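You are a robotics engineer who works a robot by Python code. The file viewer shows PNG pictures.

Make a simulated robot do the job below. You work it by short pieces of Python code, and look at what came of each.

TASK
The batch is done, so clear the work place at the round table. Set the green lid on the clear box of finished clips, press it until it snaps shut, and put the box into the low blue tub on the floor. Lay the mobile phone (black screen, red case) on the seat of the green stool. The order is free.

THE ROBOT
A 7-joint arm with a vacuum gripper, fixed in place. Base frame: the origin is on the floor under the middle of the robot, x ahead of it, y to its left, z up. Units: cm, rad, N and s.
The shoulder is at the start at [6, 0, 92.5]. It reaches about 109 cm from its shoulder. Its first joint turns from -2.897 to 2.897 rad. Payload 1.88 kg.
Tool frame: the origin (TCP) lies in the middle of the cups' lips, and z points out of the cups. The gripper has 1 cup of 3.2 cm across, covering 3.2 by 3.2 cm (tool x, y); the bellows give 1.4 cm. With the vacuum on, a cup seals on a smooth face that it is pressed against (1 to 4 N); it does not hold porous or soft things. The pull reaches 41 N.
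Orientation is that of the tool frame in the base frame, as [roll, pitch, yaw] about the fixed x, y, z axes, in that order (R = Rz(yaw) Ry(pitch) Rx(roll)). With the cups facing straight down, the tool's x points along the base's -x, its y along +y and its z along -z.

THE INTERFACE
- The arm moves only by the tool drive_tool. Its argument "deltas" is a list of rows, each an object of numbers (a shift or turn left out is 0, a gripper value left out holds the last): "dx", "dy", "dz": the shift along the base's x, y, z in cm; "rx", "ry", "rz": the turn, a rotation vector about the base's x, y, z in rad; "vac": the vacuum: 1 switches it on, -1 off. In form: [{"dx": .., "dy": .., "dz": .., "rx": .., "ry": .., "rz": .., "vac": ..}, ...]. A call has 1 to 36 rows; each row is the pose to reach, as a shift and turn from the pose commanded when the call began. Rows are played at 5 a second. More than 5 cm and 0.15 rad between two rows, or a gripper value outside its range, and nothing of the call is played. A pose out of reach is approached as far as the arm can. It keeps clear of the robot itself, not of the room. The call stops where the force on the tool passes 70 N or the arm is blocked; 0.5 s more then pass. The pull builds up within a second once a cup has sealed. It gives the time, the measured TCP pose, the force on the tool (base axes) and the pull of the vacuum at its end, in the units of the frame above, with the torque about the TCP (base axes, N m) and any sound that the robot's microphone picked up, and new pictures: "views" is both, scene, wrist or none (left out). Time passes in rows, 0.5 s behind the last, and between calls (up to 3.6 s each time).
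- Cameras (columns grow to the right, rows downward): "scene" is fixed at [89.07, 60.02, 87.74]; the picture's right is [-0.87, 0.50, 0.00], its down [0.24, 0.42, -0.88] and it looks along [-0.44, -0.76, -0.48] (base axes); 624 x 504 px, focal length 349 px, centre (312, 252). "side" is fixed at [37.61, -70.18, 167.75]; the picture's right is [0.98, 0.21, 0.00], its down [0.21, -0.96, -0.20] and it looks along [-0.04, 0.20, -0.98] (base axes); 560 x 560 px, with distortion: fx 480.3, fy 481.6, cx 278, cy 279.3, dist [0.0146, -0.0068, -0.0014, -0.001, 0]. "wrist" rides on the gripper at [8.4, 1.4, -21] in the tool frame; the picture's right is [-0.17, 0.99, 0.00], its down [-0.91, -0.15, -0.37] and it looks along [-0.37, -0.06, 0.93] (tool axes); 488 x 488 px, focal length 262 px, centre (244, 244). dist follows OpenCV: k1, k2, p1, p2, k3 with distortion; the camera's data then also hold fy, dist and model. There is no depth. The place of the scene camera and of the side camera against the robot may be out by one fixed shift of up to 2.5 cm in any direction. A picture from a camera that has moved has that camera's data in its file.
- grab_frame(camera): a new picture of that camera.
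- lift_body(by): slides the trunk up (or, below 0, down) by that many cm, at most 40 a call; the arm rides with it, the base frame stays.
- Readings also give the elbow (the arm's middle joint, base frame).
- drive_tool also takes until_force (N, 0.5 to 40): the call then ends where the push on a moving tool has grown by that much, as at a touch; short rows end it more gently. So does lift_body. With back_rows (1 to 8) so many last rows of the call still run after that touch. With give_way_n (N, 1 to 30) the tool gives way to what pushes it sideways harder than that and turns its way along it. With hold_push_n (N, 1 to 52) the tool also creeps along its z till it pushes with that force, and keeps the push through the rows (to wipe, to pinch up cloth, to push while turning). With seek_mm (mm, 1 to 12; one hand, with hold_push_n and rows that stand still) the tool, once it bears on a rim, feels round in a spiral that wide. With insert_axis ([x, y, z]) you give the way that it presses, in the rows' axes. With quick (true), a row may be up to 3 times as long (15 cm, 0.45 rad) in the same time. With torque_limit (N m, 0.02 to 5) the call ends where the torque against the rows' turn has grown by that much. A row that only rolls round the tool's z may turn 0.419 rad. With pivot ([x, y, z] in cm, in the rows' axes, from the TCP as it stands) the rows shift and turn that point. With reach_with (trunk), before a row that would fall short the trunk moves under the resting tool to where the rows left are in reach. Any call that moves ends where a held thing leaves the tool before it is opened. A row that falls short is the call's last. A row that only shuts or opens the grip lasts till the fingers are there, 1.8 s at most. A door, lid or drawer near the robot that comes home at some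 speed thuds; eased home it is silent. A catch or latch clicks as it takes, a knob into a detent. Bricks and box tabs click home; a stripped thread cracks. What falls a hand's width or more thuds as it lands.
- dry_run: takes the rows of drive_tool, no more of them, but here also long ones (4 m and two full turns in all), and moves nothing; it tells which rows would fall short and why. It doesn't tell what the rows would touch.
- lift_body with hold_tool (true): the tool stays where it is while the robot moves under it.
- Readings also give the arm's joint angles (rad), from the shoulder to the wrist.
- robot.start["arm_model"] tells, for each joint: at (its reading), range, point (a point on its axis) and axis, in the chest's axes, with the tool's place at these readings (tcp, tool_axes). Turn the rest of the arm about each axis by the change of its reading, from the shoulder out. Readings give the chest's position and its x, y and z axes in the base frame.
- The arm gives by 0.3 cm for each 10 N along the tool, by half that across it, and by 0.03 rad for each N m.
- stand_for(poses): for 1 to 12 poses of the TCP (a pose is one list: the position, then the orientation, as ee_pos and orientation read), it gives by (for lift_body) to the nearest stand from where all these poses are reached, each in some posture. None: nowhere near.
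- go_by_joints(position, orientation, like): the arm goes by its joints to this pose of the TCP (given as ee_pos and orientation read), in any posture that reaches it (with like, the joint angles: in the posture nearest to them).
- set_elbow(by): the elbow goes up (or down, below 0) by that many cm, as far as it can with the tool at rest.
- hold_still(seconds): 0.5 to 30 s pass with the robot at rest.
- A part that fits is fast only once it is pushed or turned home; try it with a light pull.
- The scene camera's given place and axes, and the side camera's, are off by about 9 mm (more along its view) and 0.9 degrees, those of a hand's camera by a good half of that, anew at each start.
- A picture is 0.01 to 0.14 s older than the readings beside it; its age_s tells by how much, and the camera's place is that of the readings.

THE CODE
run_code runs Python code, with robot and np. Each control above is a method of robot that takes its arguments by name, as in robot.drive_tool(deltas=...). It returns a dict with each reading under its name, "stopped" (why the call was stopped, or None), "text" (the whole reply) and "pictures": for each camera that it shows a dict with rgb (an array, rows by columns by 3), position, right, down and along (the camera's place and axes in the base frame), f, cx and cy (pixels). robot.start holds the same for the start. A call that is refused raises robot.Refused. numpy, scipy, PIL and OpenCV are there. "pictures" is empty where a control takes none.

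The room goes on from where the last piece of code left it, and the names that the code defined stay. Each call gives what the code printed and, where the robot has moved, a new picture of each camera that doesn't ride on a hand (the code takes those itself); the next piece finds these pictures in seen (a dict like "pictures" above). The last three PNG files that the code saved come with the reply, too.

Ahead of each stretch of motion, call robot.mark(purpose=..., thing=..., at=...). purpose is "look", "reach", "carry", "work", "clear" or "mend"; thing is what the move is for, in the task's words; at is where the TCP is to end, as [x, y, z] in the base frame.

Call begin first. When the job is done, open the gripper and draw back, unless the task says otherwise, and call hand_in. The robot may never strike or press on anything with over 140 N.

Request:
begin()

```text
The code runs in /workdir/runs/start0.
t: 0.0
ee_pos: [41.14, -28.23, 88.41]
orientation: [3.142, 0.0, 3.14]
contact_force: [1.1, -0.2, -0.7]
torque: [-0.02, 0.02, 0.0]
pull: 0.1
joint angles: [0.677, -0.072, 0.375, 1.66, -0.396, 1.395, -1.073]
elbow: [12.33, -5.29, 130.14]
trunk travel left (down, up): [-36.8, 22.2]
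chest position: [0.05, -0.09, 92.46]
chest axes: [[1.0, -0.0004, -0.0001], [0.0004, 1.0, 0.0001], [0.0001, -0.0001, 1.0]]
at 0 s; pictures: scene, side
```

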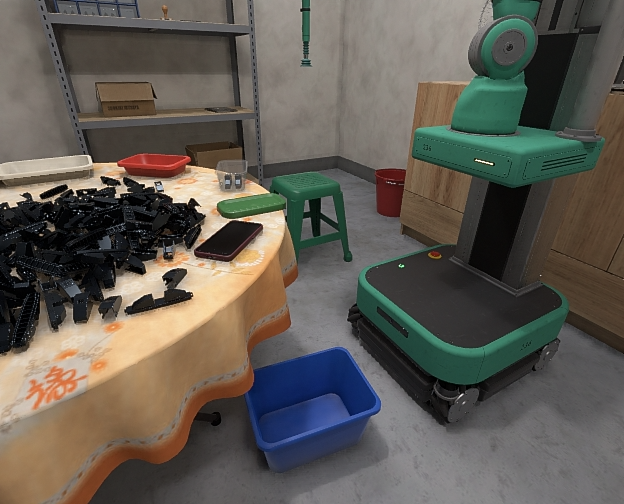

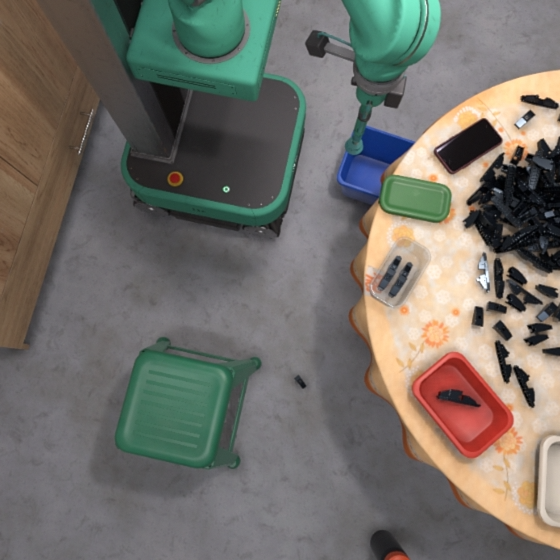

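```python
import numpy as np, cv2, json
from PIL import Image
print({k:(v if k not in('pictures',) else None) for k,v in robot.start.items()})
for k,p in robot.start['pictures'].items():
    print(k,{a:b for a,b in p.items() if a!='rgb'})
w=robot.grab_frame(camera='wrist')
print(w.keys())
for k,p in w['pictures'].items():
    print(k,{a:b for a,b in p.items() if a!='rgb'})
    Image.fromarray(p['rgb']).resize((976,976),Image.LANCZOS).save('w0.png')
S0=robot.start['pictures']
def crop(p,box,s,name):
    im=Image.fromarray(p['rgb'] if isinstance(p,dict) else p).crop(box)
    im.resize((im.width*s,im.height*s),Image.BICUBIC).save(name)
crop(S0['scene'],(180,140,360,280),6,'a.png')
crop(S0['side'],(330,100,520,320),5,'b.png')
```

```text
{'stopped': None, 'text': 't: 0.0\nee_pos: [41.14, -28.23, 88.41]\norientation: [3.142, 0.0, 3.14]\ncontact_force: [1.1, -0.2, -0.7]\ntorque: [-0.02, 0.02, 0.0]\npull: 0.1\njoint angles: [0.677, -0.072, 0.375, 1.66, -0.396, 1.395, -1.073]\nelbow: [12.33, -5.29, 130.14]\ntrunk travel left (down, up): [-36.8, 22.2]\nchest position: [0.05, -0.09, 92.46]\nchest axes: [[1.0, -0.0004, -0.0001], [0.0004, 1.0, 0.0001], [0.0001, -0.0001, 1.0]]', 't': 0.0, 'ee_pos': [41.14, -28.23, 88.41], 'orientation': [3.142, 0.0, 3.14], 'contact_force': [1.1, -0.2, -0.7], 'torque': [-0.02, 0.02, 0.0], 'pull': 0.1, 'joint angles': [0.677, -0.072, 0.375, 1.66, -0.396, 1.395, -1.073], 'elbow': [12.33, -5.29, 130.14], 'trunk travel left (down, up)': [-36.8, 22.2], 'chest position': [0.05, -0.09, 92.46], 'chest axes': [[1.0, -0.0004, -0.0001], [0.0004, 1.0, 0.0001], [0.0001, -0.0001, 1.0]], 'pictures': None, 'arm_model': {'at': [0.67649, -0.07173, 0.37455, 1.65928, -0.39636, 1.39469, -1.07268], 'range': [[-2.86234, 2.86234], [-1.46608, 2.05949], [-0.45379, 1.65806], [0.03491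, 2.56563], [-2.86234, 2.86234], [-2.86234, 2.86234], [-3.00197, 3.00197]], 'point': [[5.99, 0.01, -17.24], [5.99, 0.01, 0.06], [4.88, 0.9, 19.84], [12.43, -5.16, 37.58], [22.42, -13.19, 36.57], [41.17, -28.25, 26.65], [41.18, -28.25, 19.65]], 'axis': [[0.0001, -0.0001, -1.0], [0.6261, 0.7797, 0.0], [0.6261, 0.7797, 0.0], [0.6261, 0.7797, 0.0], [0.7209, -0.5788, -0.3812], [0.7613, 0.4131, -0.4998], [0.0005, 0.0001, -1.0]], 'slides': [False, False, False, False, False, False, False], 'tcp': [41.19, -28.24, -3.95], 'tool_axes': [[-1.0, 0.0009, -0.0005], [0.0009, 1.0, 0.0001], [0.0005, 0.0001, -1.0]]}}
scene {'position': array([89.07, 60.02, 87.74]), 'right': array([-0.8678,  0.4969,  0.    ]), 'down': array([ 0.2399,  0.4191, -0.8757]), 'along': array([-0.4351, -0.76  , -0.4829]), 'f': 349.3, 'cx': 312.0, 'cy': 252.0, 'age_s': 0.04}
wrist {'position': array([ 32.78, -26.88, 109.37]), 'right': array([0.1665, 0.9861, 0.0013]), 'down': array([ 0.914 , -0.1548,  0.375 ]), 'along': array([ 0.3699, -0.0612, -0.927 ]), 'f': 262.1, 'cx': 244.0, 'cy': 244.0, 'age_s': 0.038}
side {'position': array([ 37.61, -70.18, 167.75]), 'right': array([0.9778, 0.2097, 0.    ]), 'down': array([ 0.2053, -0.9573, -0.2037]), 'along': array([-0.0427,  0.1992, -0.979 ]), 'f': 480.3, 'cx': 278.0, 'cy': 279.3, 'fy': 481.6, 'dist': array([ 0.0146, -0.0068, -0.0014, -0.001 ,  0.    ]), 'model': 'radial', 'age_s': 0.018}
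dict_keys(['stopped', 'text', 'taken', 'pictures'])
wrist {'position': array([ 32.78, -26.88, 109.37]), 'right': array([0.1665, 0.9861, 0.0013]), 'down': array([ 0.914 , -0.1548,  0.375 ]), 'along': array([ 0.3699, -0.0612, -0.927 ]), 'f': 262.1, 'cx': 244.0, 'cy': 244.0, 'age_s': 0.038}
at 0 s; pictures: w0.png, a.png, b.png
```

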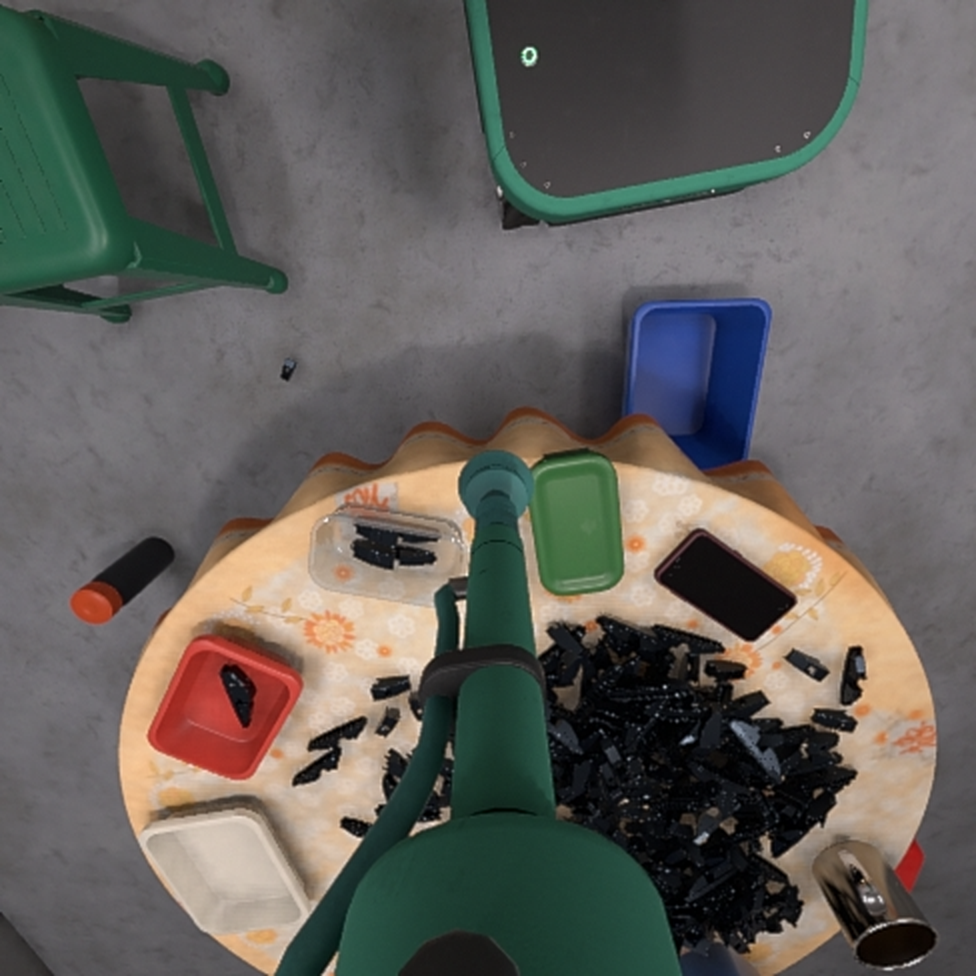

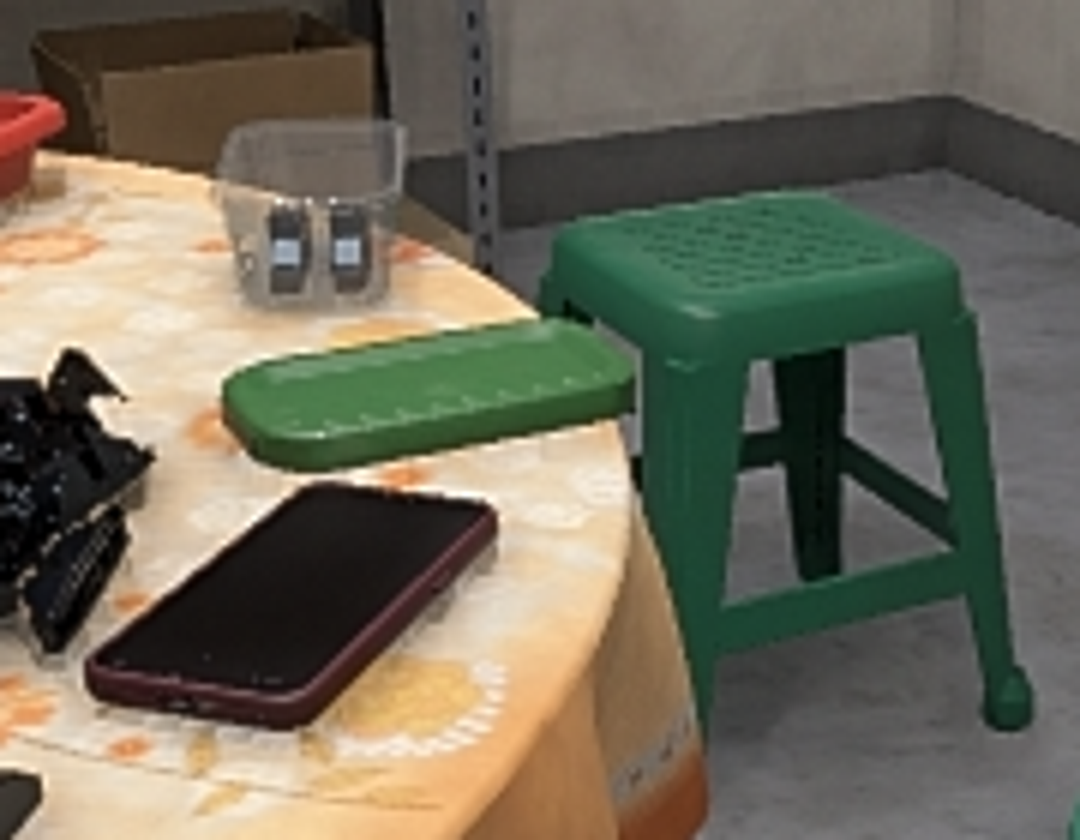

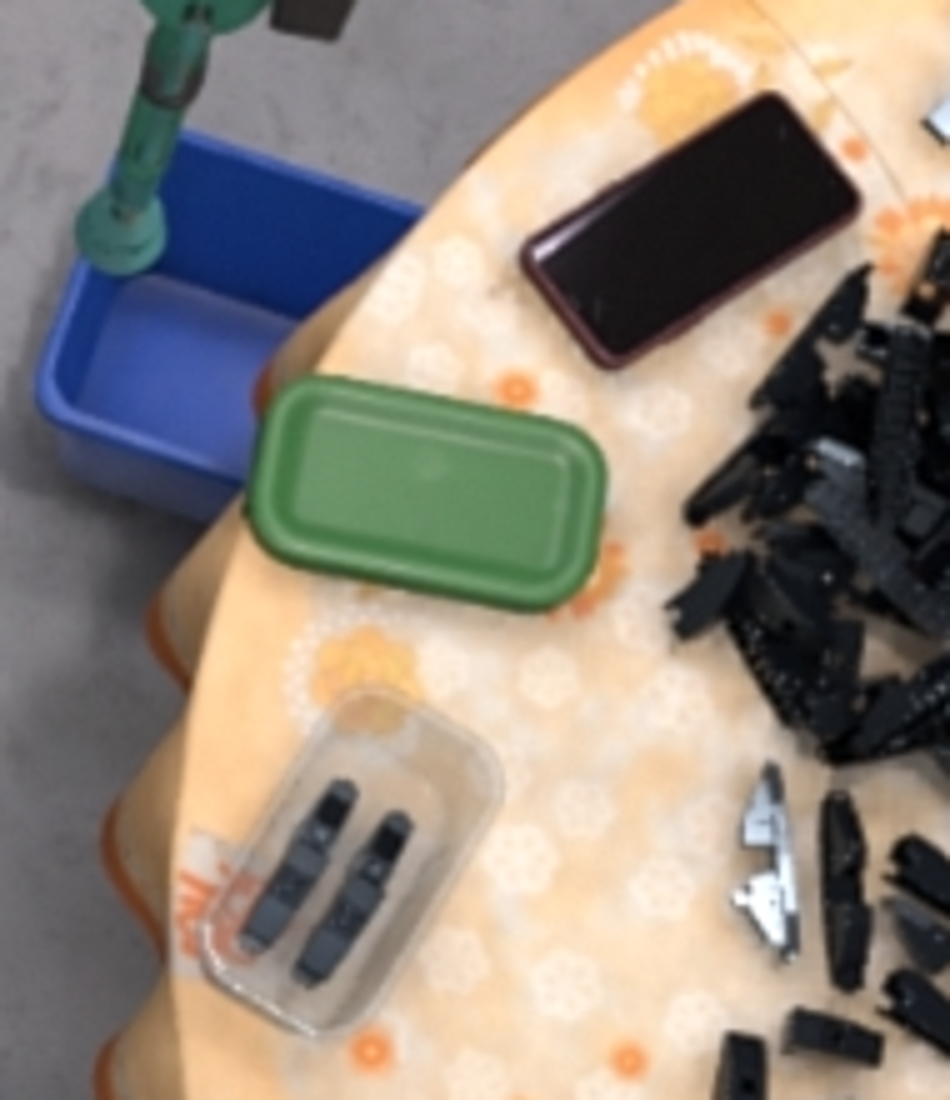

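```python
from PIL import ImageDraw
def avg(cam,n=8):
    ps=[robot.grab_frame(camera=cam)['pictures'][cam] for _ in range(n)]
    p=dict(ps[0]); p['rgb']=np.mean([q['rgb'].astype(float) for q in ps],0).round().astype(np.uint8); return p
P0={c:avg(c) for c in ('scene','side','wrist')}
def grid(p,box,s,name,step=10,pts=None,lines=None):
    im=Image.fromarray(p['rgb'] if isinstance(p,dict) else p).crop(box)
    im=im.resize((im.width*s,im.height*s),Image.BICUBIC); d=ImageDraw.Draw(im)
    T=lambda u,v:((u+0.5-box[0])*s,(v+0.5-box[1])*s)
    if step:
      for x in range((box[0]//step+1)*step,box[2],step):
        X=T(x,0)[0]; d.line([(X,0),(X,8)],fill='yellow'); d.text((X+2,8),str(x),fill='yellow')
      for y in range((box[1]//step+1)*step,box[3],step):
        Y=T(0,y)[1]; d.line([(0,Y),(8,Y)],fill='yellow'); d.text((10,Y-4),str(y),fill='yellow')
    if pts is not None:
        for u,v in pts:
            X,Y=T(u,v); d.ellipse([X-2,Y-2,X+2,Y+2],fill='red')
    if lines is not None:
        for i,L in enumerate(lines):
            d.line([T(u,v) for u,v in L],fill=['red','cyan','yellow','magenta','blue'][i%5],width=1)
    im.save(name)
grid(P0['wrist'],(140,210,410,330),5,'a.png')
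grid(P0['scene'],(110,140,360,330),5,'b.png')
grid(P0['side'],(330,60,560,480),3,'c.png',20)
print(robot.grab_frame(camera='side')['text'])
```

```text
taken
at 0 s; pictures: a.png, b.png, c.png
```

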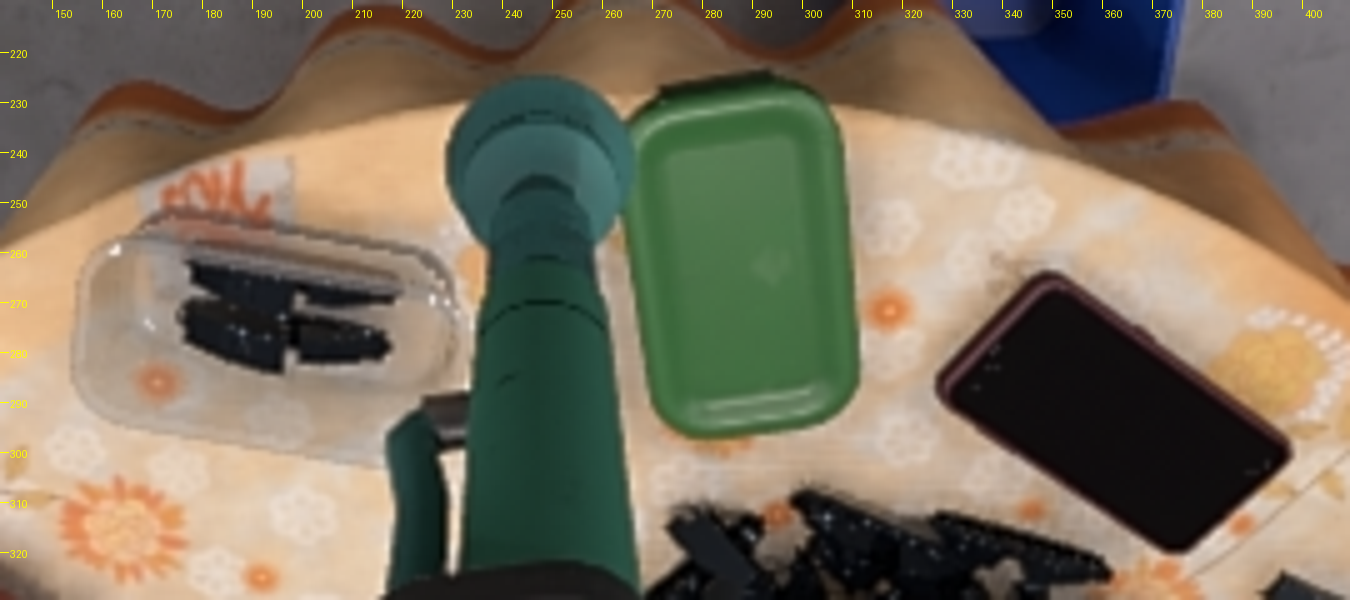

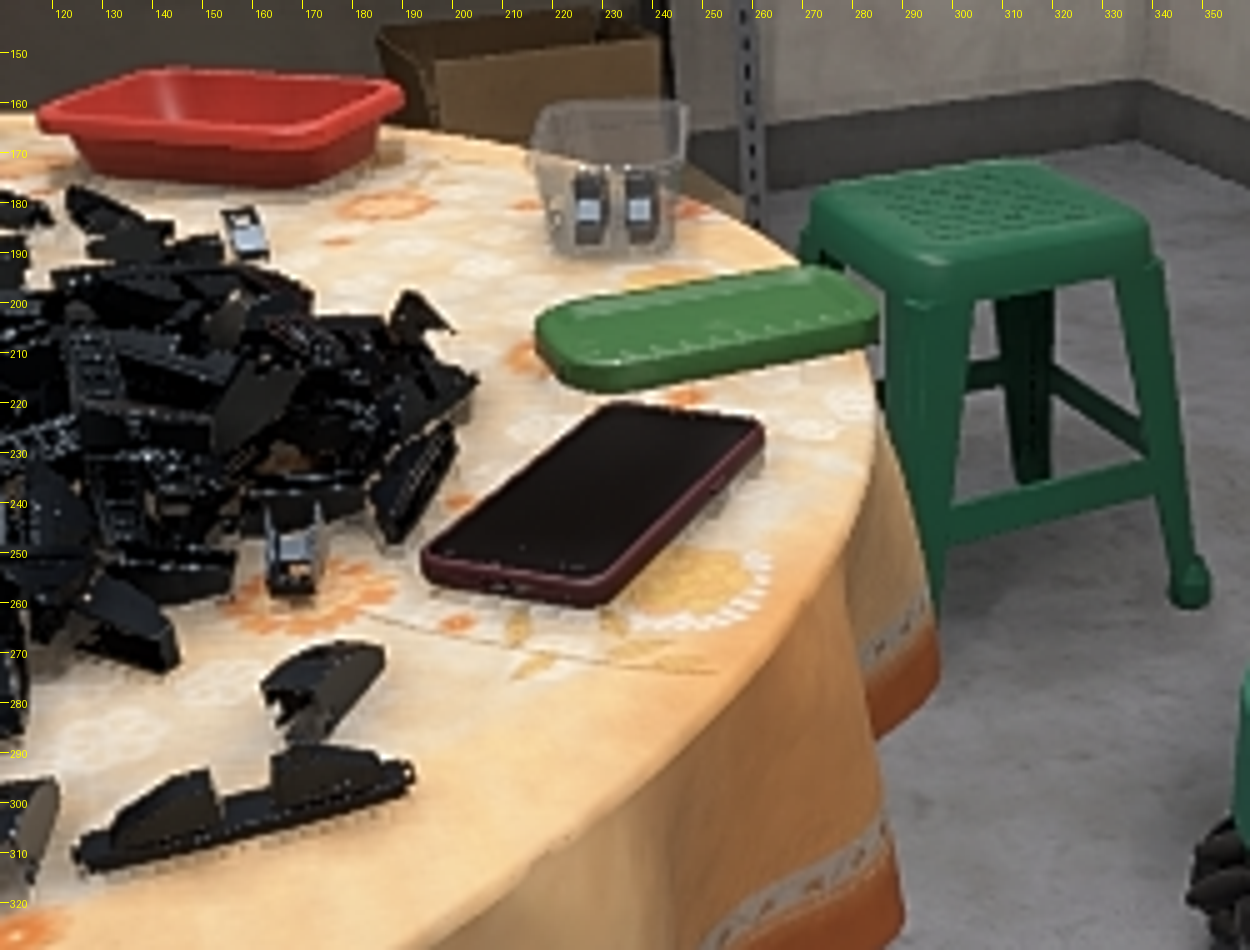

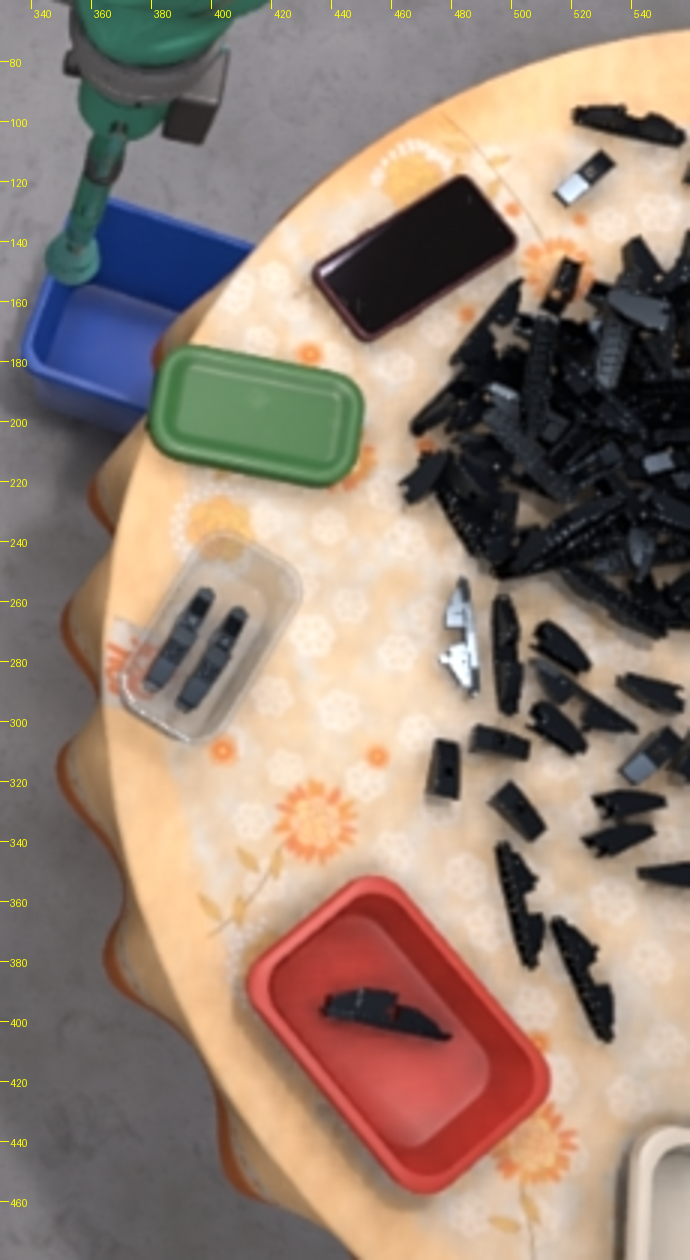

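```python
from scipy.spatial.transform import Rotation as Ro
from scipy.optimize import least_squares
def camR(p): return np.array([p['right'],p['down'],p['along']],float)
def orth(R):
    U,_,V=np.linalg.svd(R); return U@V
def proj(p,X):
    X=np.atleast_2d(np.array(X,float)); c=(X-p['position'])@camR(p).T
    x=c[:,0]/c[:,2]; y=c[:,1]/c[:,2]
    if 'dist' in p:
        k1,k2,p1,p2,k3=p['dist']; r=x*x+y*y; g=1+k1*r+k2*r*r+k3*r**3
        x,y=x*g+2*p1*x*y+p2*(r+2*x*x), y*g+p1*(r+2*y*y)+2*p2*x*y
    return np.c_[p['f']*x+p['cx'],p.get('fy',p['f'])*y+p['cy']]
def ray(p,uv):
    x=(uv[0]-p['cx'])/p['f']; y=(uv[1]-p['cy'])/p.get('fy',p['f'])
    if 'dist' in p:
        x,y=cv2.undistortPoints(np.array([[[x,y]]],float),np.eye(3),np.array(p['dist']))[0,0]
    d=camR(p).T@np.array([x,y,1.]); return d/np.linalg.norm(d)
def onz(p,uv,z):
    d=ray(p,uv); return p['position']+d*(z-p['position'][2])/d[2]
def tri(obs):
    A=np.zeros((3,3)); b=np.zeros(3)
    for p,uv in obs:
        d=ray(p,uv); M=np.eye(3)-np.outer(d,d); A+=M; b+=M@p['position']
    X=np.linalg.solve(A,b); return X,[ (proj(p,X)[0]-uv).round(1) for p,uv in obs]
OBS={'A':dict(wrist=(317.2,271.5),side=(433,177.5),scene=(246.5,218.5)),
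'B':dict(wrist=(171,286),side=(403.7,309.3),scene=(215.5,180.5)),
'C':dict(wrist=(191.8,324.8),side=(455.3,311.5),scene=(177,187.7)),
'D':dict(wrist=(164,315),side=(435,333.5),scene=(186,180.5)),
'E':dict(wrist=(345.7,311.5),side=(485,164),scene=(201,239.5)),
'F':dict(wrist=(387.7,314.2),side=(500.7,129),scene=(200.7,264)),
'clip':dict(wrist=(143.7,184.2),side=(300.5,381.5)),
'led':dict(wrist=(264.4,27.7),side=(226,189),scene=(401.5,265.5))}
for k,o in OBS.items(): 
    X,r=tri([(P0[c],np.array(uv)) for c,uv in o.items()]); print(k,X.round(1),r)
for c in P0: print(c,proj(P0[c],robot.start['ee_pos']))
tiles=[]
def tile(p,uv,h=12,s=8):
    u,v=int(round(uv[0])),int(round(uv[1])); grid(p,(u-h,v-h,u+h+1,v+h+1),s,'/tmp/t.png',5,pts=[uv]); return np.array(Image.open('/tmp/t.png'))
rows=[]
for c in ('wrist','side','scene'):
    rows.append(np.hstack([tile(P0[c],o[c]) if c in o else np.zeros((200,200,3),np.uint8) for o in OBS.values()]+[tile(P0[c],proj(P0[c],robot.start['ee_pos'])[0])]))
Image.fromarray(np.vstack(rows)).save('a.png')
grid(P0['side'],(100,320,320,490),5,'b.png')
grid(P0['wrist'],(0,0,200,200),5,'c.png')
```

```text
A [ 64.8 -14.1  54.7] [array([2.4, 1.2]), array([-2.4,  1.6]), array([-0.9, -0.2])]
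B [ 62.6 -48.7  54.7] [array([3.9, 0. ]), array([-3.8,  1.9]), array([-1.9, -1.5])]
C [ 74.6 -46.6  54.9] [array([3.1, 0.3]), array([-3.6,  1.9]), array([-1.7, -1.3])]
D [ 70.6 -52.8  54.8] [array([3.5, 0.7]), array([-3.9,  1.9]), array([-1.4, -1.3])]
E [77.  -7.9 54.9] [array([2. , 0.8]), array([-1.9,  1.5]), array([-1.1, -0.2])]
F [79.7  2.4 55. ] [array([1.8, 1.2]), array([-2. ,  1.2]), array([-1. ,  0.2])]
clip [ 44.1 -69.4   2.3] [array([1. , 2.5]), array([-3.1, -0.3])]
led [  8.3 -16.4  23.9] [array([2.6, 5. ]), array([-2.8,  1.4]), array([ 0.9, -1. ])]
scene [[302.99734922  56.3351675 ]]
side [[346.57974031 148.49551231]]
wrist [[244.3879282  243.88428361]]
at 0 s; pictures: a.png, b.png, c.png
```

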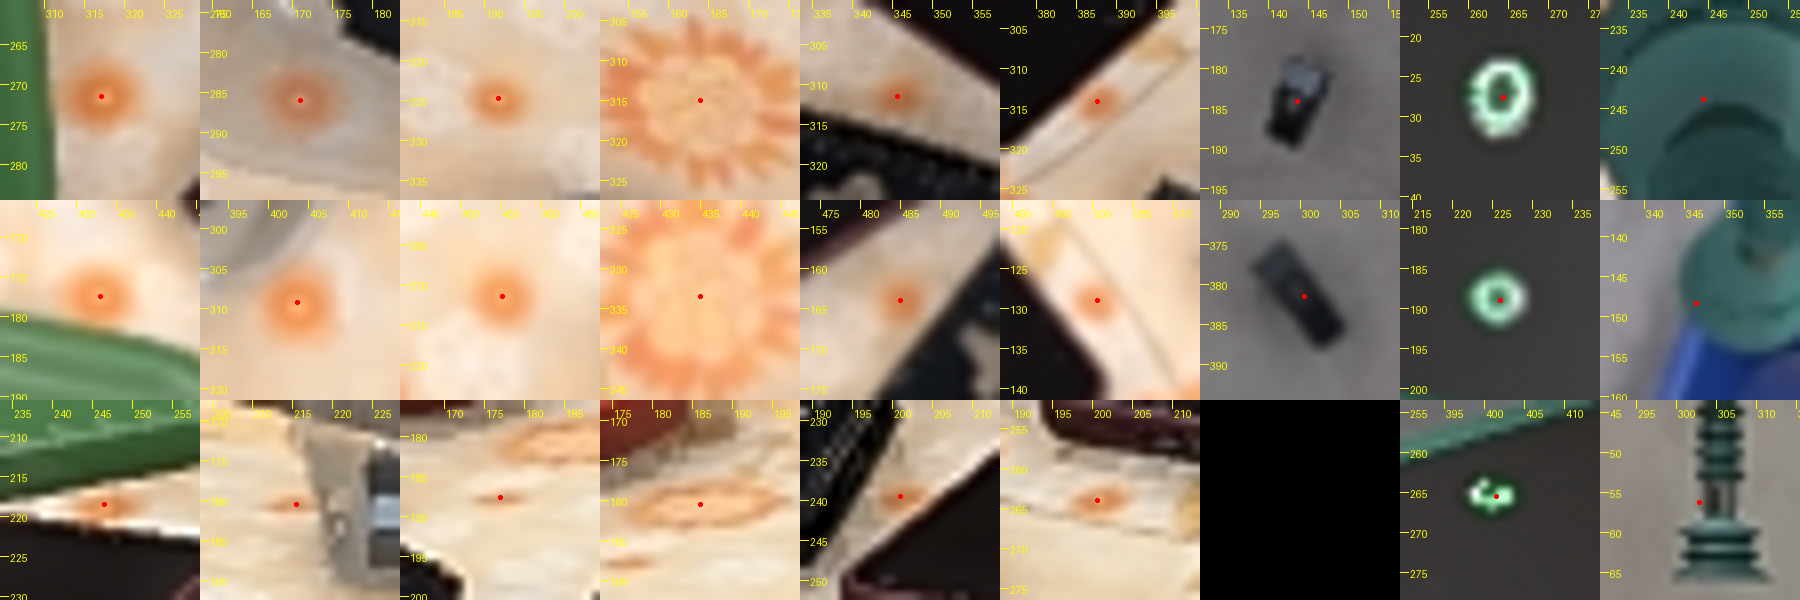

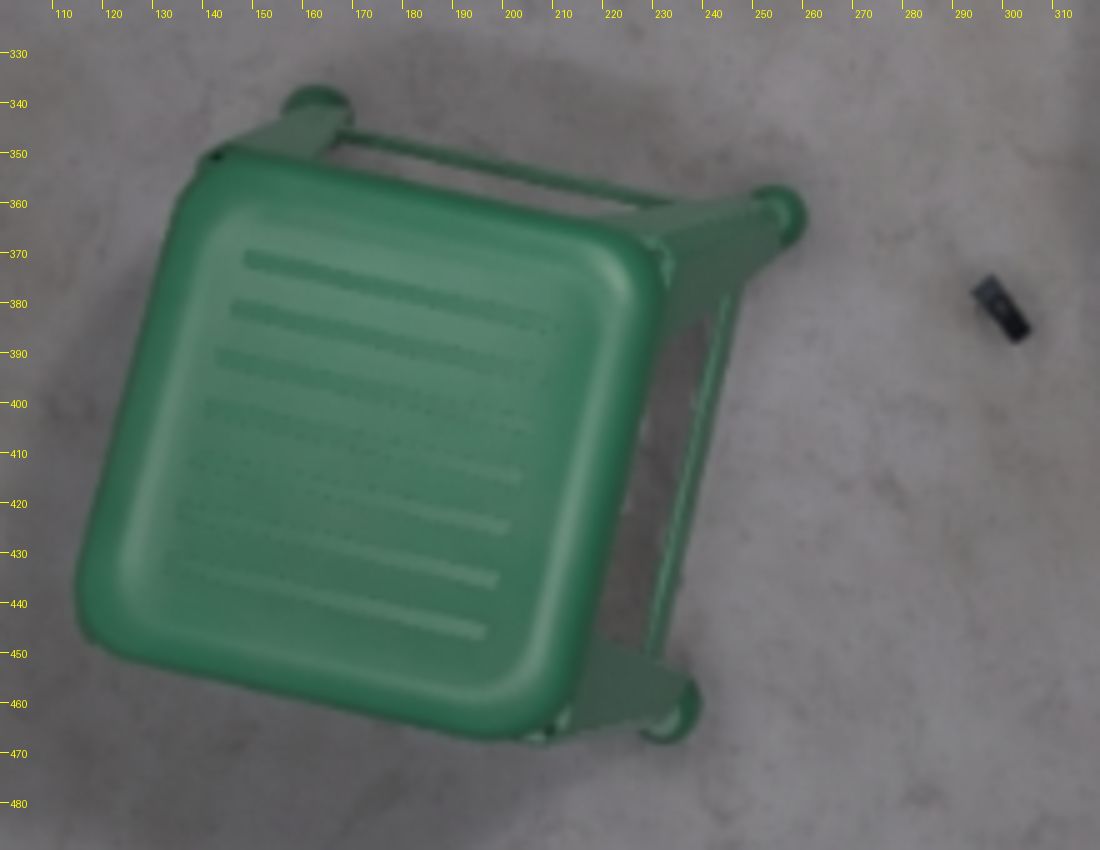

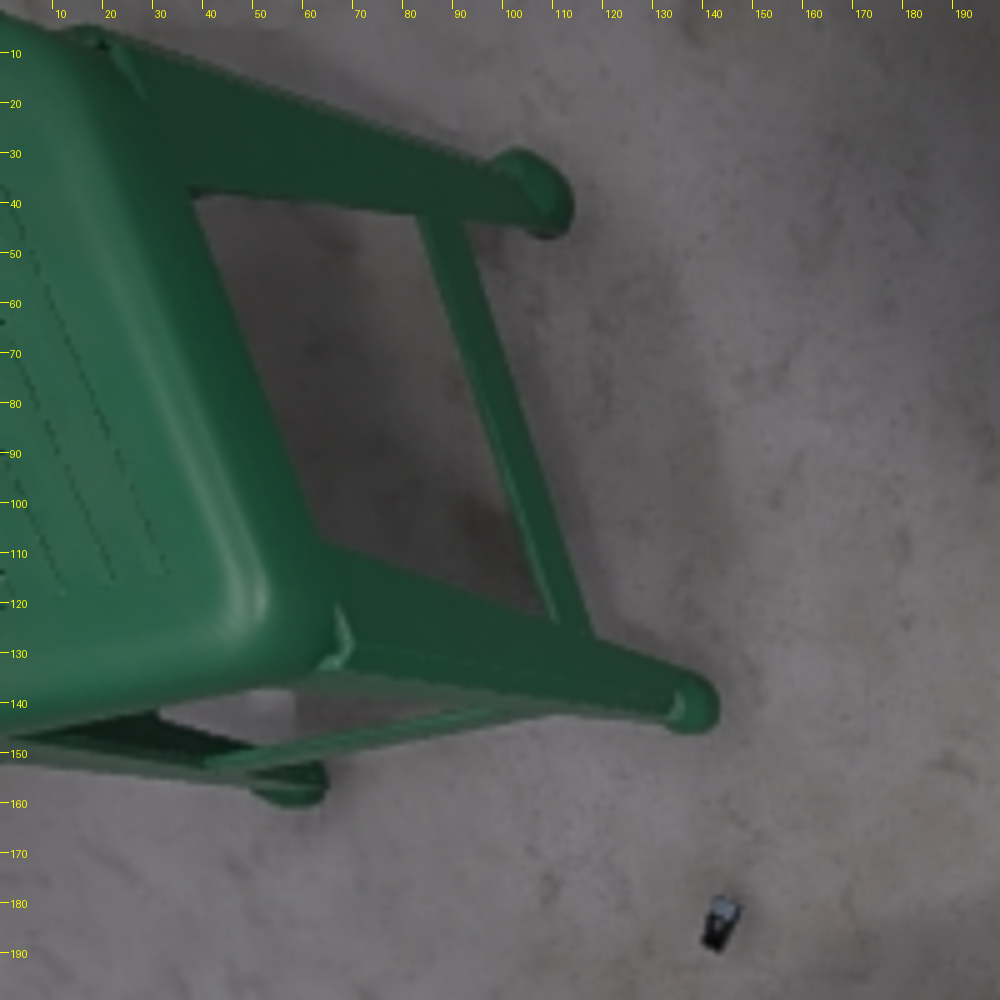

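```python
def Rtool(o): return Ro.from_euler('xyz',o).as_matrix()
def adj(p,dp,dr,Rt=None):
    q=dict(p); R=orth(camR(p))
    if Rt is not None: dp=Rt@dp; dr=Rt@dr
    R=R@Ro.from_rotvec(dr).as_matrix().T
    q['position']=np.array(p['position'])+dp; q['right'],q['down'],q['along']=R; return q
OBS['E']['wrist']=(345.7,311.8); OBS['E']['scene']=(201,239.9); OBS['led']=dict(wrist=(264.2,27.6),side=(225.7,188.7),scene=(401,265.3)); OBS['B']['side']=(403.7,309.6);OBS['A']['wrist']=(317,271.5)
OBS['foot']=dict(wrist=(137.5,140),side=(254.5,362.7))
OBS['foot2']=dict(wrist=(106,38),side=(163,342.5),scene=(347.3,257))
VIEWS={'scene':P0['scene'],'side':P0['side'],'wrist':P0['wrist']}
TOOLP={'wrist':(np.array(robot.start['ee_pos']),Rtool(robot.start['orientation']))}
TCPOBS=[('scene',np.array(robot.start['ee_pos']),(305.7,65.7)),('side',np.array(robot.start['ee_pos']),(353.4,146.0)),('wrist',np.array(robot.start['ee_pos']),(247.7,242.3))]
TABLE=set('ABCDEF'); ZT=None
def cams(x):
    C={}
    for k,p in VIEWS.items():
        if k=='scene': C[k]=adj(p,x[0:3]+x[3:6],x[6:9])
        elif k=='side': C[k]=adj(p,x[0:3]+x[9:12],x[12:15])
        else: C[k]=adj(p,x[15:18],x[18:21],TOOLP[k][1])
    return C
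def BA(verbose=True):
    names=list(OBS)
    X0=[tri([(VIEWS[c],np.array(uv)) for c,uv in OBS[k].items()])[0] for k in names]
    def res(x,det=False):
        C=cams(x); r=[x[0:3]/1.2,x[3:6]/.6,x[6:9]/.01,x[9:12]/.6,x[12:15]/.01,x[15:18]/.35,x[18:21]/.006]
        zt=x[21]; D={}
        if ZT is not None: r.append([(zt-ZT[0])/ZT[1]])
        for i,k in enumerate(names):
            X=x[22+3*i:25+3*i]
            s=1.5 if k.startswith('foot') else .35
            for c,uv in OBS[k].items():
                e=proj(C[c],X)[0]-uv; r.append(e/s); D[k,c]=e
            if k in TABLE: r.append([(X[2]-zt)/.03])
            if k=='clip': r.append([(X[2]-1.0)/.6])
        for j,(c,X,uv) in enumerate(TCPOBS):
            e=proj(C[c],X)[0]-uv; r.append(e/.6); D['tcp%d'%j,c]=e
        return D if det else np.concatenate(r)
    s=least_squares(res,np.r_[np.zeros(21),55,np.ravel(X0)],x_scale='jac'); x=s.x
    sd=np.sqrt(np.diag(np.linalg.inv(s.jac.T@s.jac)))
    if verbose:
        print('cost',s.cost); print(x[:21].reshape(-1,3).round(3)); print('zt',x[21],sd[21])
        D=res(x,True)
        for i,k in enumerate(names): print(k,x[22+3*i:25+3*i].round(2),sd[22+3*i:25+3*i].round(2),[(c,D[k,c].round(1).tolist()) for c in OBS[k]])
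        print([(k,v.round(1)) for k,v in D.items() if k[0].startswith('tcp')])
    return x,cams(x)
xb,C=BA()
```

```text
cost 8.702925332113832
[[-0.86  -0.558  0.711]
 [ 0.124 -0.17   0.147]
 [-0.005  0.015  0.009]
 [-0.339  0.03   0.031]
 [-0.006  0.001 -0.003]
 [ 0.045 -0.223 -0.056]
 [ 0.004 -0.005 -0.001]]
zt 56.109126116889826 0.2126789330478857
A [ 63.9  -15.41  56.11] [0.17 0.18 0.21] [('wrist', [0.0, 0.2]), ('side', [-0.1, 0.1]), ('scene', [0.1, 0.2])]
B [ 61.97 -49.52  56.11] [0.19 0.21 0.21] [('wrist', [0.1, -0.3]), ('side', [-0.0, 0.0]), ('scene', [-0.4, -0.0])]
C [ 73.9  -47.45  56.11] [0.23 0.23 0.21] [('wrist', [-0.0, 0.0]), ('side', [-0.0, -0.0]), ('scene', [0.0, -0.0])]
D [ 69.96 -53.55  56.1 ] [0.23 0.24 0.21] [('wrist', [0.0, 0.4]), ('side', [-0.1, -0.0]), ('scene', [0.3, 0.0])]
E [76.17 -9.15 56.1 ] [0.21 0.23 0.21] [('wrist', [-0.1, -0.3]), ('side', [0.4, -0.1]), ('scene', [0.0, -0.2])]
F [78.72  1.05 56.11] [0.23 0.26 0.22] [('wrist', [-0.1, 0.1]), ('side', [-0.2, -0.1]), ('scene', [-0.0, 0.1])]
clip [ 43.89 -70.76   0.97] [0.39 0.42 0.49] [('wrist', [0.0, 0.2]), ('side', [-0.2, -0.0])]
led [  8.28 -17.87  26.56] [0.29 0.24 0.43] [('wrist', [0.1, -0.1]), ('side', [0.1, 0.2]), ('scene', [0.0, -0.0])]
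foot [ 27.24 -67.84   1.15] [0.54 0.64 2.05] [('wrist', [-0.0, -0.0]), ('side', [0.0, 0.0])]
foot2 [ -4.91 -67.74   2.16] [0.64 0.63 1.1 ] [('wrist', [0.1, 0.0]), ('side', [0.1, 0.2]), ('scene', [0.4, -0.1])]
[(('tcp0', 'scene'), array([-0.3, -0.1])), (('tcp1', 'side'), array([-0. , -0.1])), (('tcp2', 'wrist'), array([-0.1, -0.1]))]
at 0 s; pictures: none, as the robot has not moved
```

```python
def rrect(cx,cy,yaw,L,W,r,z,n=8):
    pts=[]
    for i,(sx,sy) in enumerate([(1,1),(-1,1),(-1,-1),(1,-1)]):
        for a in np.linspace(i*np.pi/2,(i+1)*np.pi/2,n):
            pts.append([sx*(L/2-r)+r*np.cos(a),sy*(W/2-r)+r*np.sin(a)])
    pts.append(pts[0]); pts=np.array(pts); c,s=np.cos(yaw),np.sin(yaw)
    return np.c_[cx+c*pts[:,0]-s*pts[:,1],cy+s*pts[:,0]+c*pts[:,1],np.full(len(pts),z)]
grid(P0['side'],(360,165,460,320),8,'a.png',5)
grid(P0['wrist'],(145,215,320,310),8,'b.png',5)
grid(P0['scene'],(205,150,295,225),12,'c.png',5)
print(onz(C['side'],(415,198),57.3),onz(C['side'],(400,272),62),onz(C['side'],(468,145.5),57.1))
```

```text
[ 60.105968   -22.10794571  57.3       ] [ 58.47674921 -42.32569307  62.        ] [70.96843731 -5.68789856 57.1       ]
at 0 s; pictures: a.png, b.png, c.png
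```

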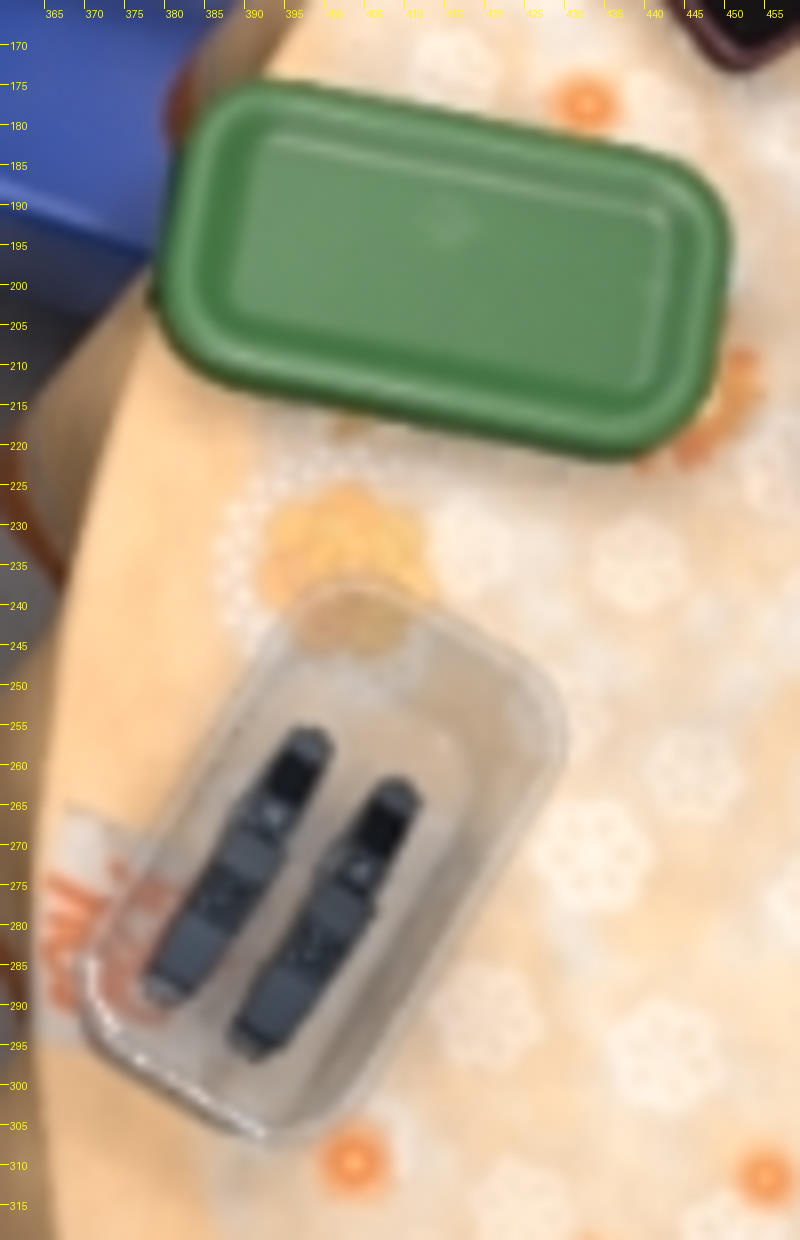

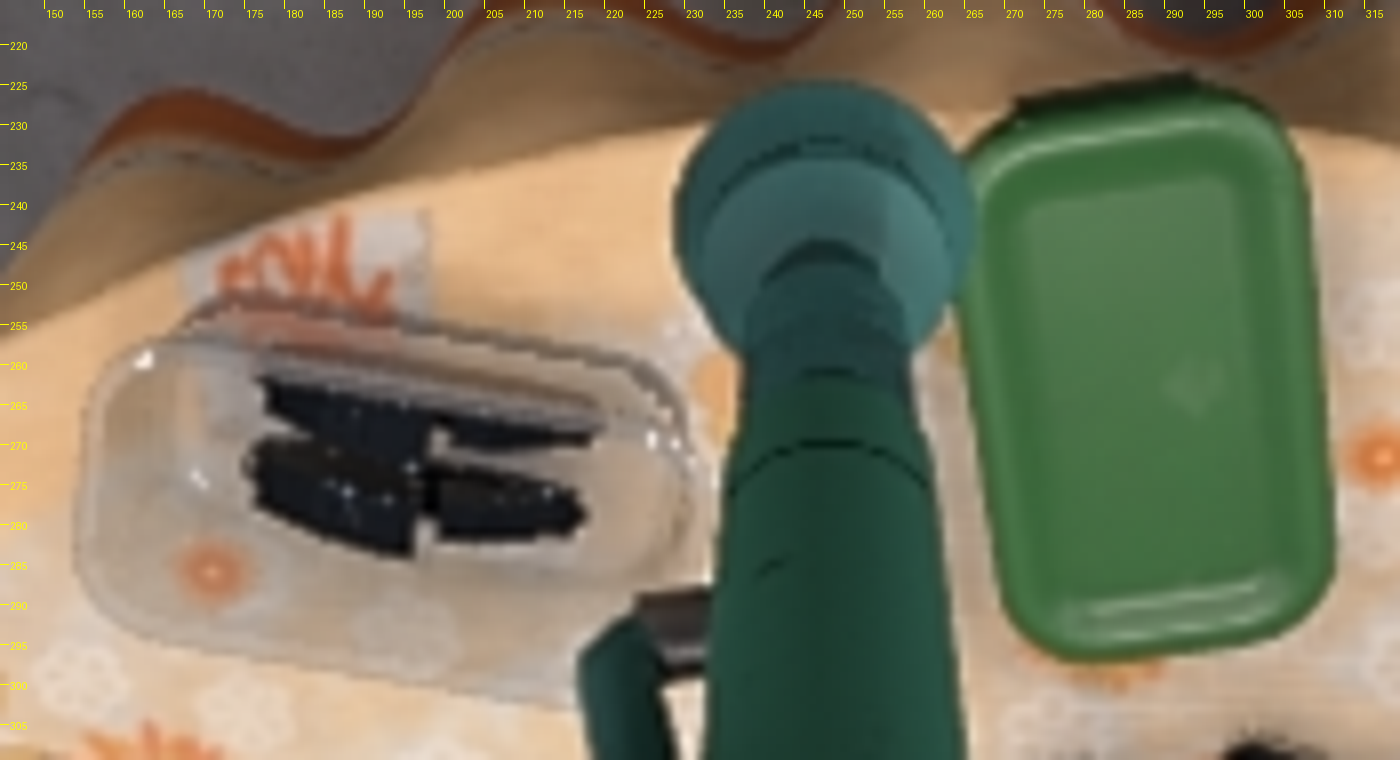

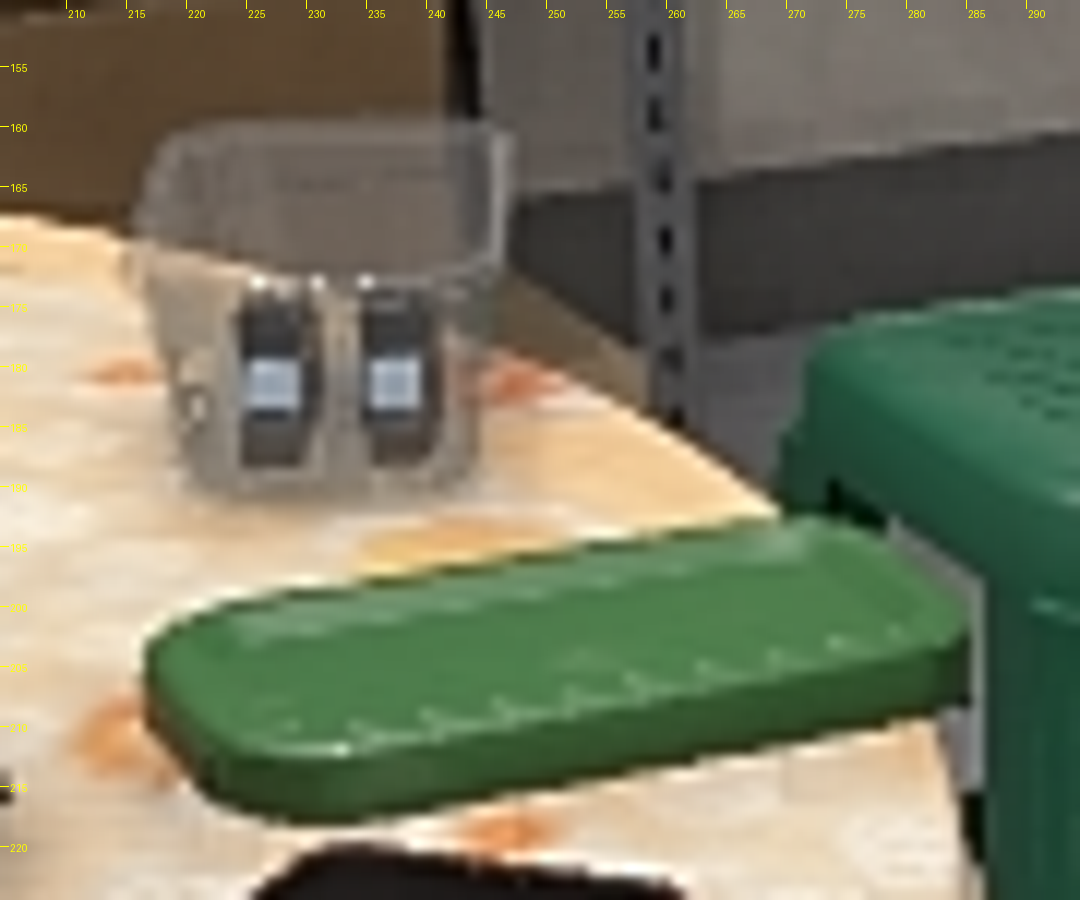

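```python
from scipy.spatial import ConvexHull
from scipy.ndimage import map_coordinates, gaussian_filter
def sdist(poly,pts):
    poly=poly[ConvexHull(poly).vertices]; a=poly; b=np.roll(poly,-1,0); d=b-a
    n=np.c_[d[:,1],-d[:,0]]; n/=np.linalg.norm(n,axis=1)[:,None]
    return np.max(np.einsum('pkj,kj->pk',pts[:,None,:]-a[None],n),1)
def cv(pts,box,s): return np.array(pts)/s+np.array(box[:2])-0.5
boxpts={'side':cv([(260,655),(230,705),(185,782),(140,858),(100,925),(79,985),(100,1052),(150,1088),(215,1127),(280,1140),(345,1107),(400,1027),(470,915),(545,800),(570,735),(545,672),(490,634),(420,593),(355,576),(295,603)],(360,165),8),
'wrist':cv([(160,339),(105,365),(82,420),(75,500),(75,570),(105,620),(160,645),(300,668),(430,690),(550,708)],(145,215),8),
'scene':cv([(230,120),(350,119),(470,119),(512,138),(512,200),(509,255),(175,135),(148,185),(122,260)],(205,150),12)}
def rb(x): return np.concatenate([sdist(proj(C[c],rrect(*x)),p) for c,p in boxpts.items()])
s=least_squares(rb,[58.5,-42.3,1.2,15,9,2.5,62],loss='soft_l1',f_scale=.4); BOX=s.x; print('box',BOX.round(3),rb(BOX).round(1))
def edgepts(p,poly,fn,rng=3,n=80):
    poly=poly[ConvexHull(poly).vertices]; poly=np.vstack([poly,poly[:1]])
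    L=np.r_[0,np.cumsum(np.linalg.norm(np.diff(poly,axis=0),axis=1))]
    F=fn(p['rgb'].astype(float)); out=[]
    for t in np.linspace(0,L[-1],n,endpoint=False):
        i=np.searchsorted(L,t,'right')-1; d=(poly[i+1]-poly[i])/(L[i+1]-L[i]); q=poly[i]+d*(t-L[i]); nn=np.array([d[1],-d[0]])
        ts=np.arange(-rng,rng+.01,.1); v=map_coordinates(F,[(q[1]+nn[1]*ts),(q[0]+nn[0]*ts)],order=3,mode='nearest')
        g=np.gradient(v); j=np.argmax(g)
        if g[j]>2.0 and 0<j<len(ts)-1: out.append(q+nn*ts[j])
    return np.array(out)
zt=xb[21]
def prism(x): return np.vstack([rrect(*x[:6],zt),rrect(*x[:6],x[6])])
LID=np.array([60.1,-22.1,0.0,17,10,2.7,57.5]); PH=np.array([71,-5.7,.75,16,7.7,1,57.1])
for it in range(3):
    lp={c:edgepts(P0[c],proj(C[c],prism(LID)),lambda a:a[...,0]) for c in C}
    f=lambda x:np.concatenate([sdist(proj(C[c],prism(x)),p) for c,p in lp.items()])
    LID=least_squares(f,LID,loss='soft_l1',f_scale=.3).x; print('lid',LID.round(3),np.std(f(LID)))
    pp={c:edgepts(P0[c],proj(C[c],prism(PH)),lambda a:a[...,1]) for c in C}
    f=lambda x:np.concatenate([sdist(proj(C[c],prism(x)),p) for c,p in pp.items()])
    PH=least_squares(f,PH,loss='soft_l1',f_scale=.3).x; print('phone',PH.round(3),np.std(f(PH)))
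Ls=[rrect(*BOX),rrect(*LID),rrect(*LID[:6],zt)]
grid(P0['side'],(360,165,460,320),8,'a.png',5,lines=[proj(C['side'],l) for l in Ls])
grid(P0['wrist'],(145,215,320,310),8,'b.png',5,lines=[proj(C['wrist'],l) for l in Ls])
grid(P0['scene'],(205,150,295,225),12,'c.png',5,lines=[proj(C['scene'],l) for l in Ls])
```

```text
box [ 58.45  -42.191   1.206  16.356   8.877   2.613  61.993] [ 0.1  0.  -0.2 -0.5 -0.6 -0.3  0.8  1.   0.8 -0.6 -1.4 -0.8 -0.5  0.2
  0.2  0.1  0.  -0.1 -0.3  0.   0.4 -0.1 -0.5 -0.4 -0.2  0.6  0.7  0.6
  0.7  0.4  0.2 -0.1  0.   0.3  0.6  0.8 -0.1 -0.4 -0.5]
lid [ 6.0072e+01 -2.1964e+01 -2.0000e-03  1.7156e+01  9.7300e+00  3.2060e+00
  5.7588e+01] 0.37457059310226365
phone [70.99  -5.494  0.783 15.949  7.942  1.026 57.279] 0.34110208775239975
lid [ 6.0077e+01 -2.1963e+01 -1.0000e-03  1.7138e+01  9.7310e+00  3.1930e+00
  5.7591e+01] 0.3660303525494654
phone [70.992 -5.493  0.782 15.96   7.953  1.002 57.278] 0.38189270358433397
lid [ 6.0075e+01 -2.1962e+01 -2.0000e-03  1.7143e+01  9.7310e+00  3.1990e+00
  5.7590e+01] 0.36294287078991777
phone [70.989 -5.492  0.783 15.957  7.951  1.016 57.281] 0.3804200737371755
at 0 s; pictures: a.png, b.png, c.png
```

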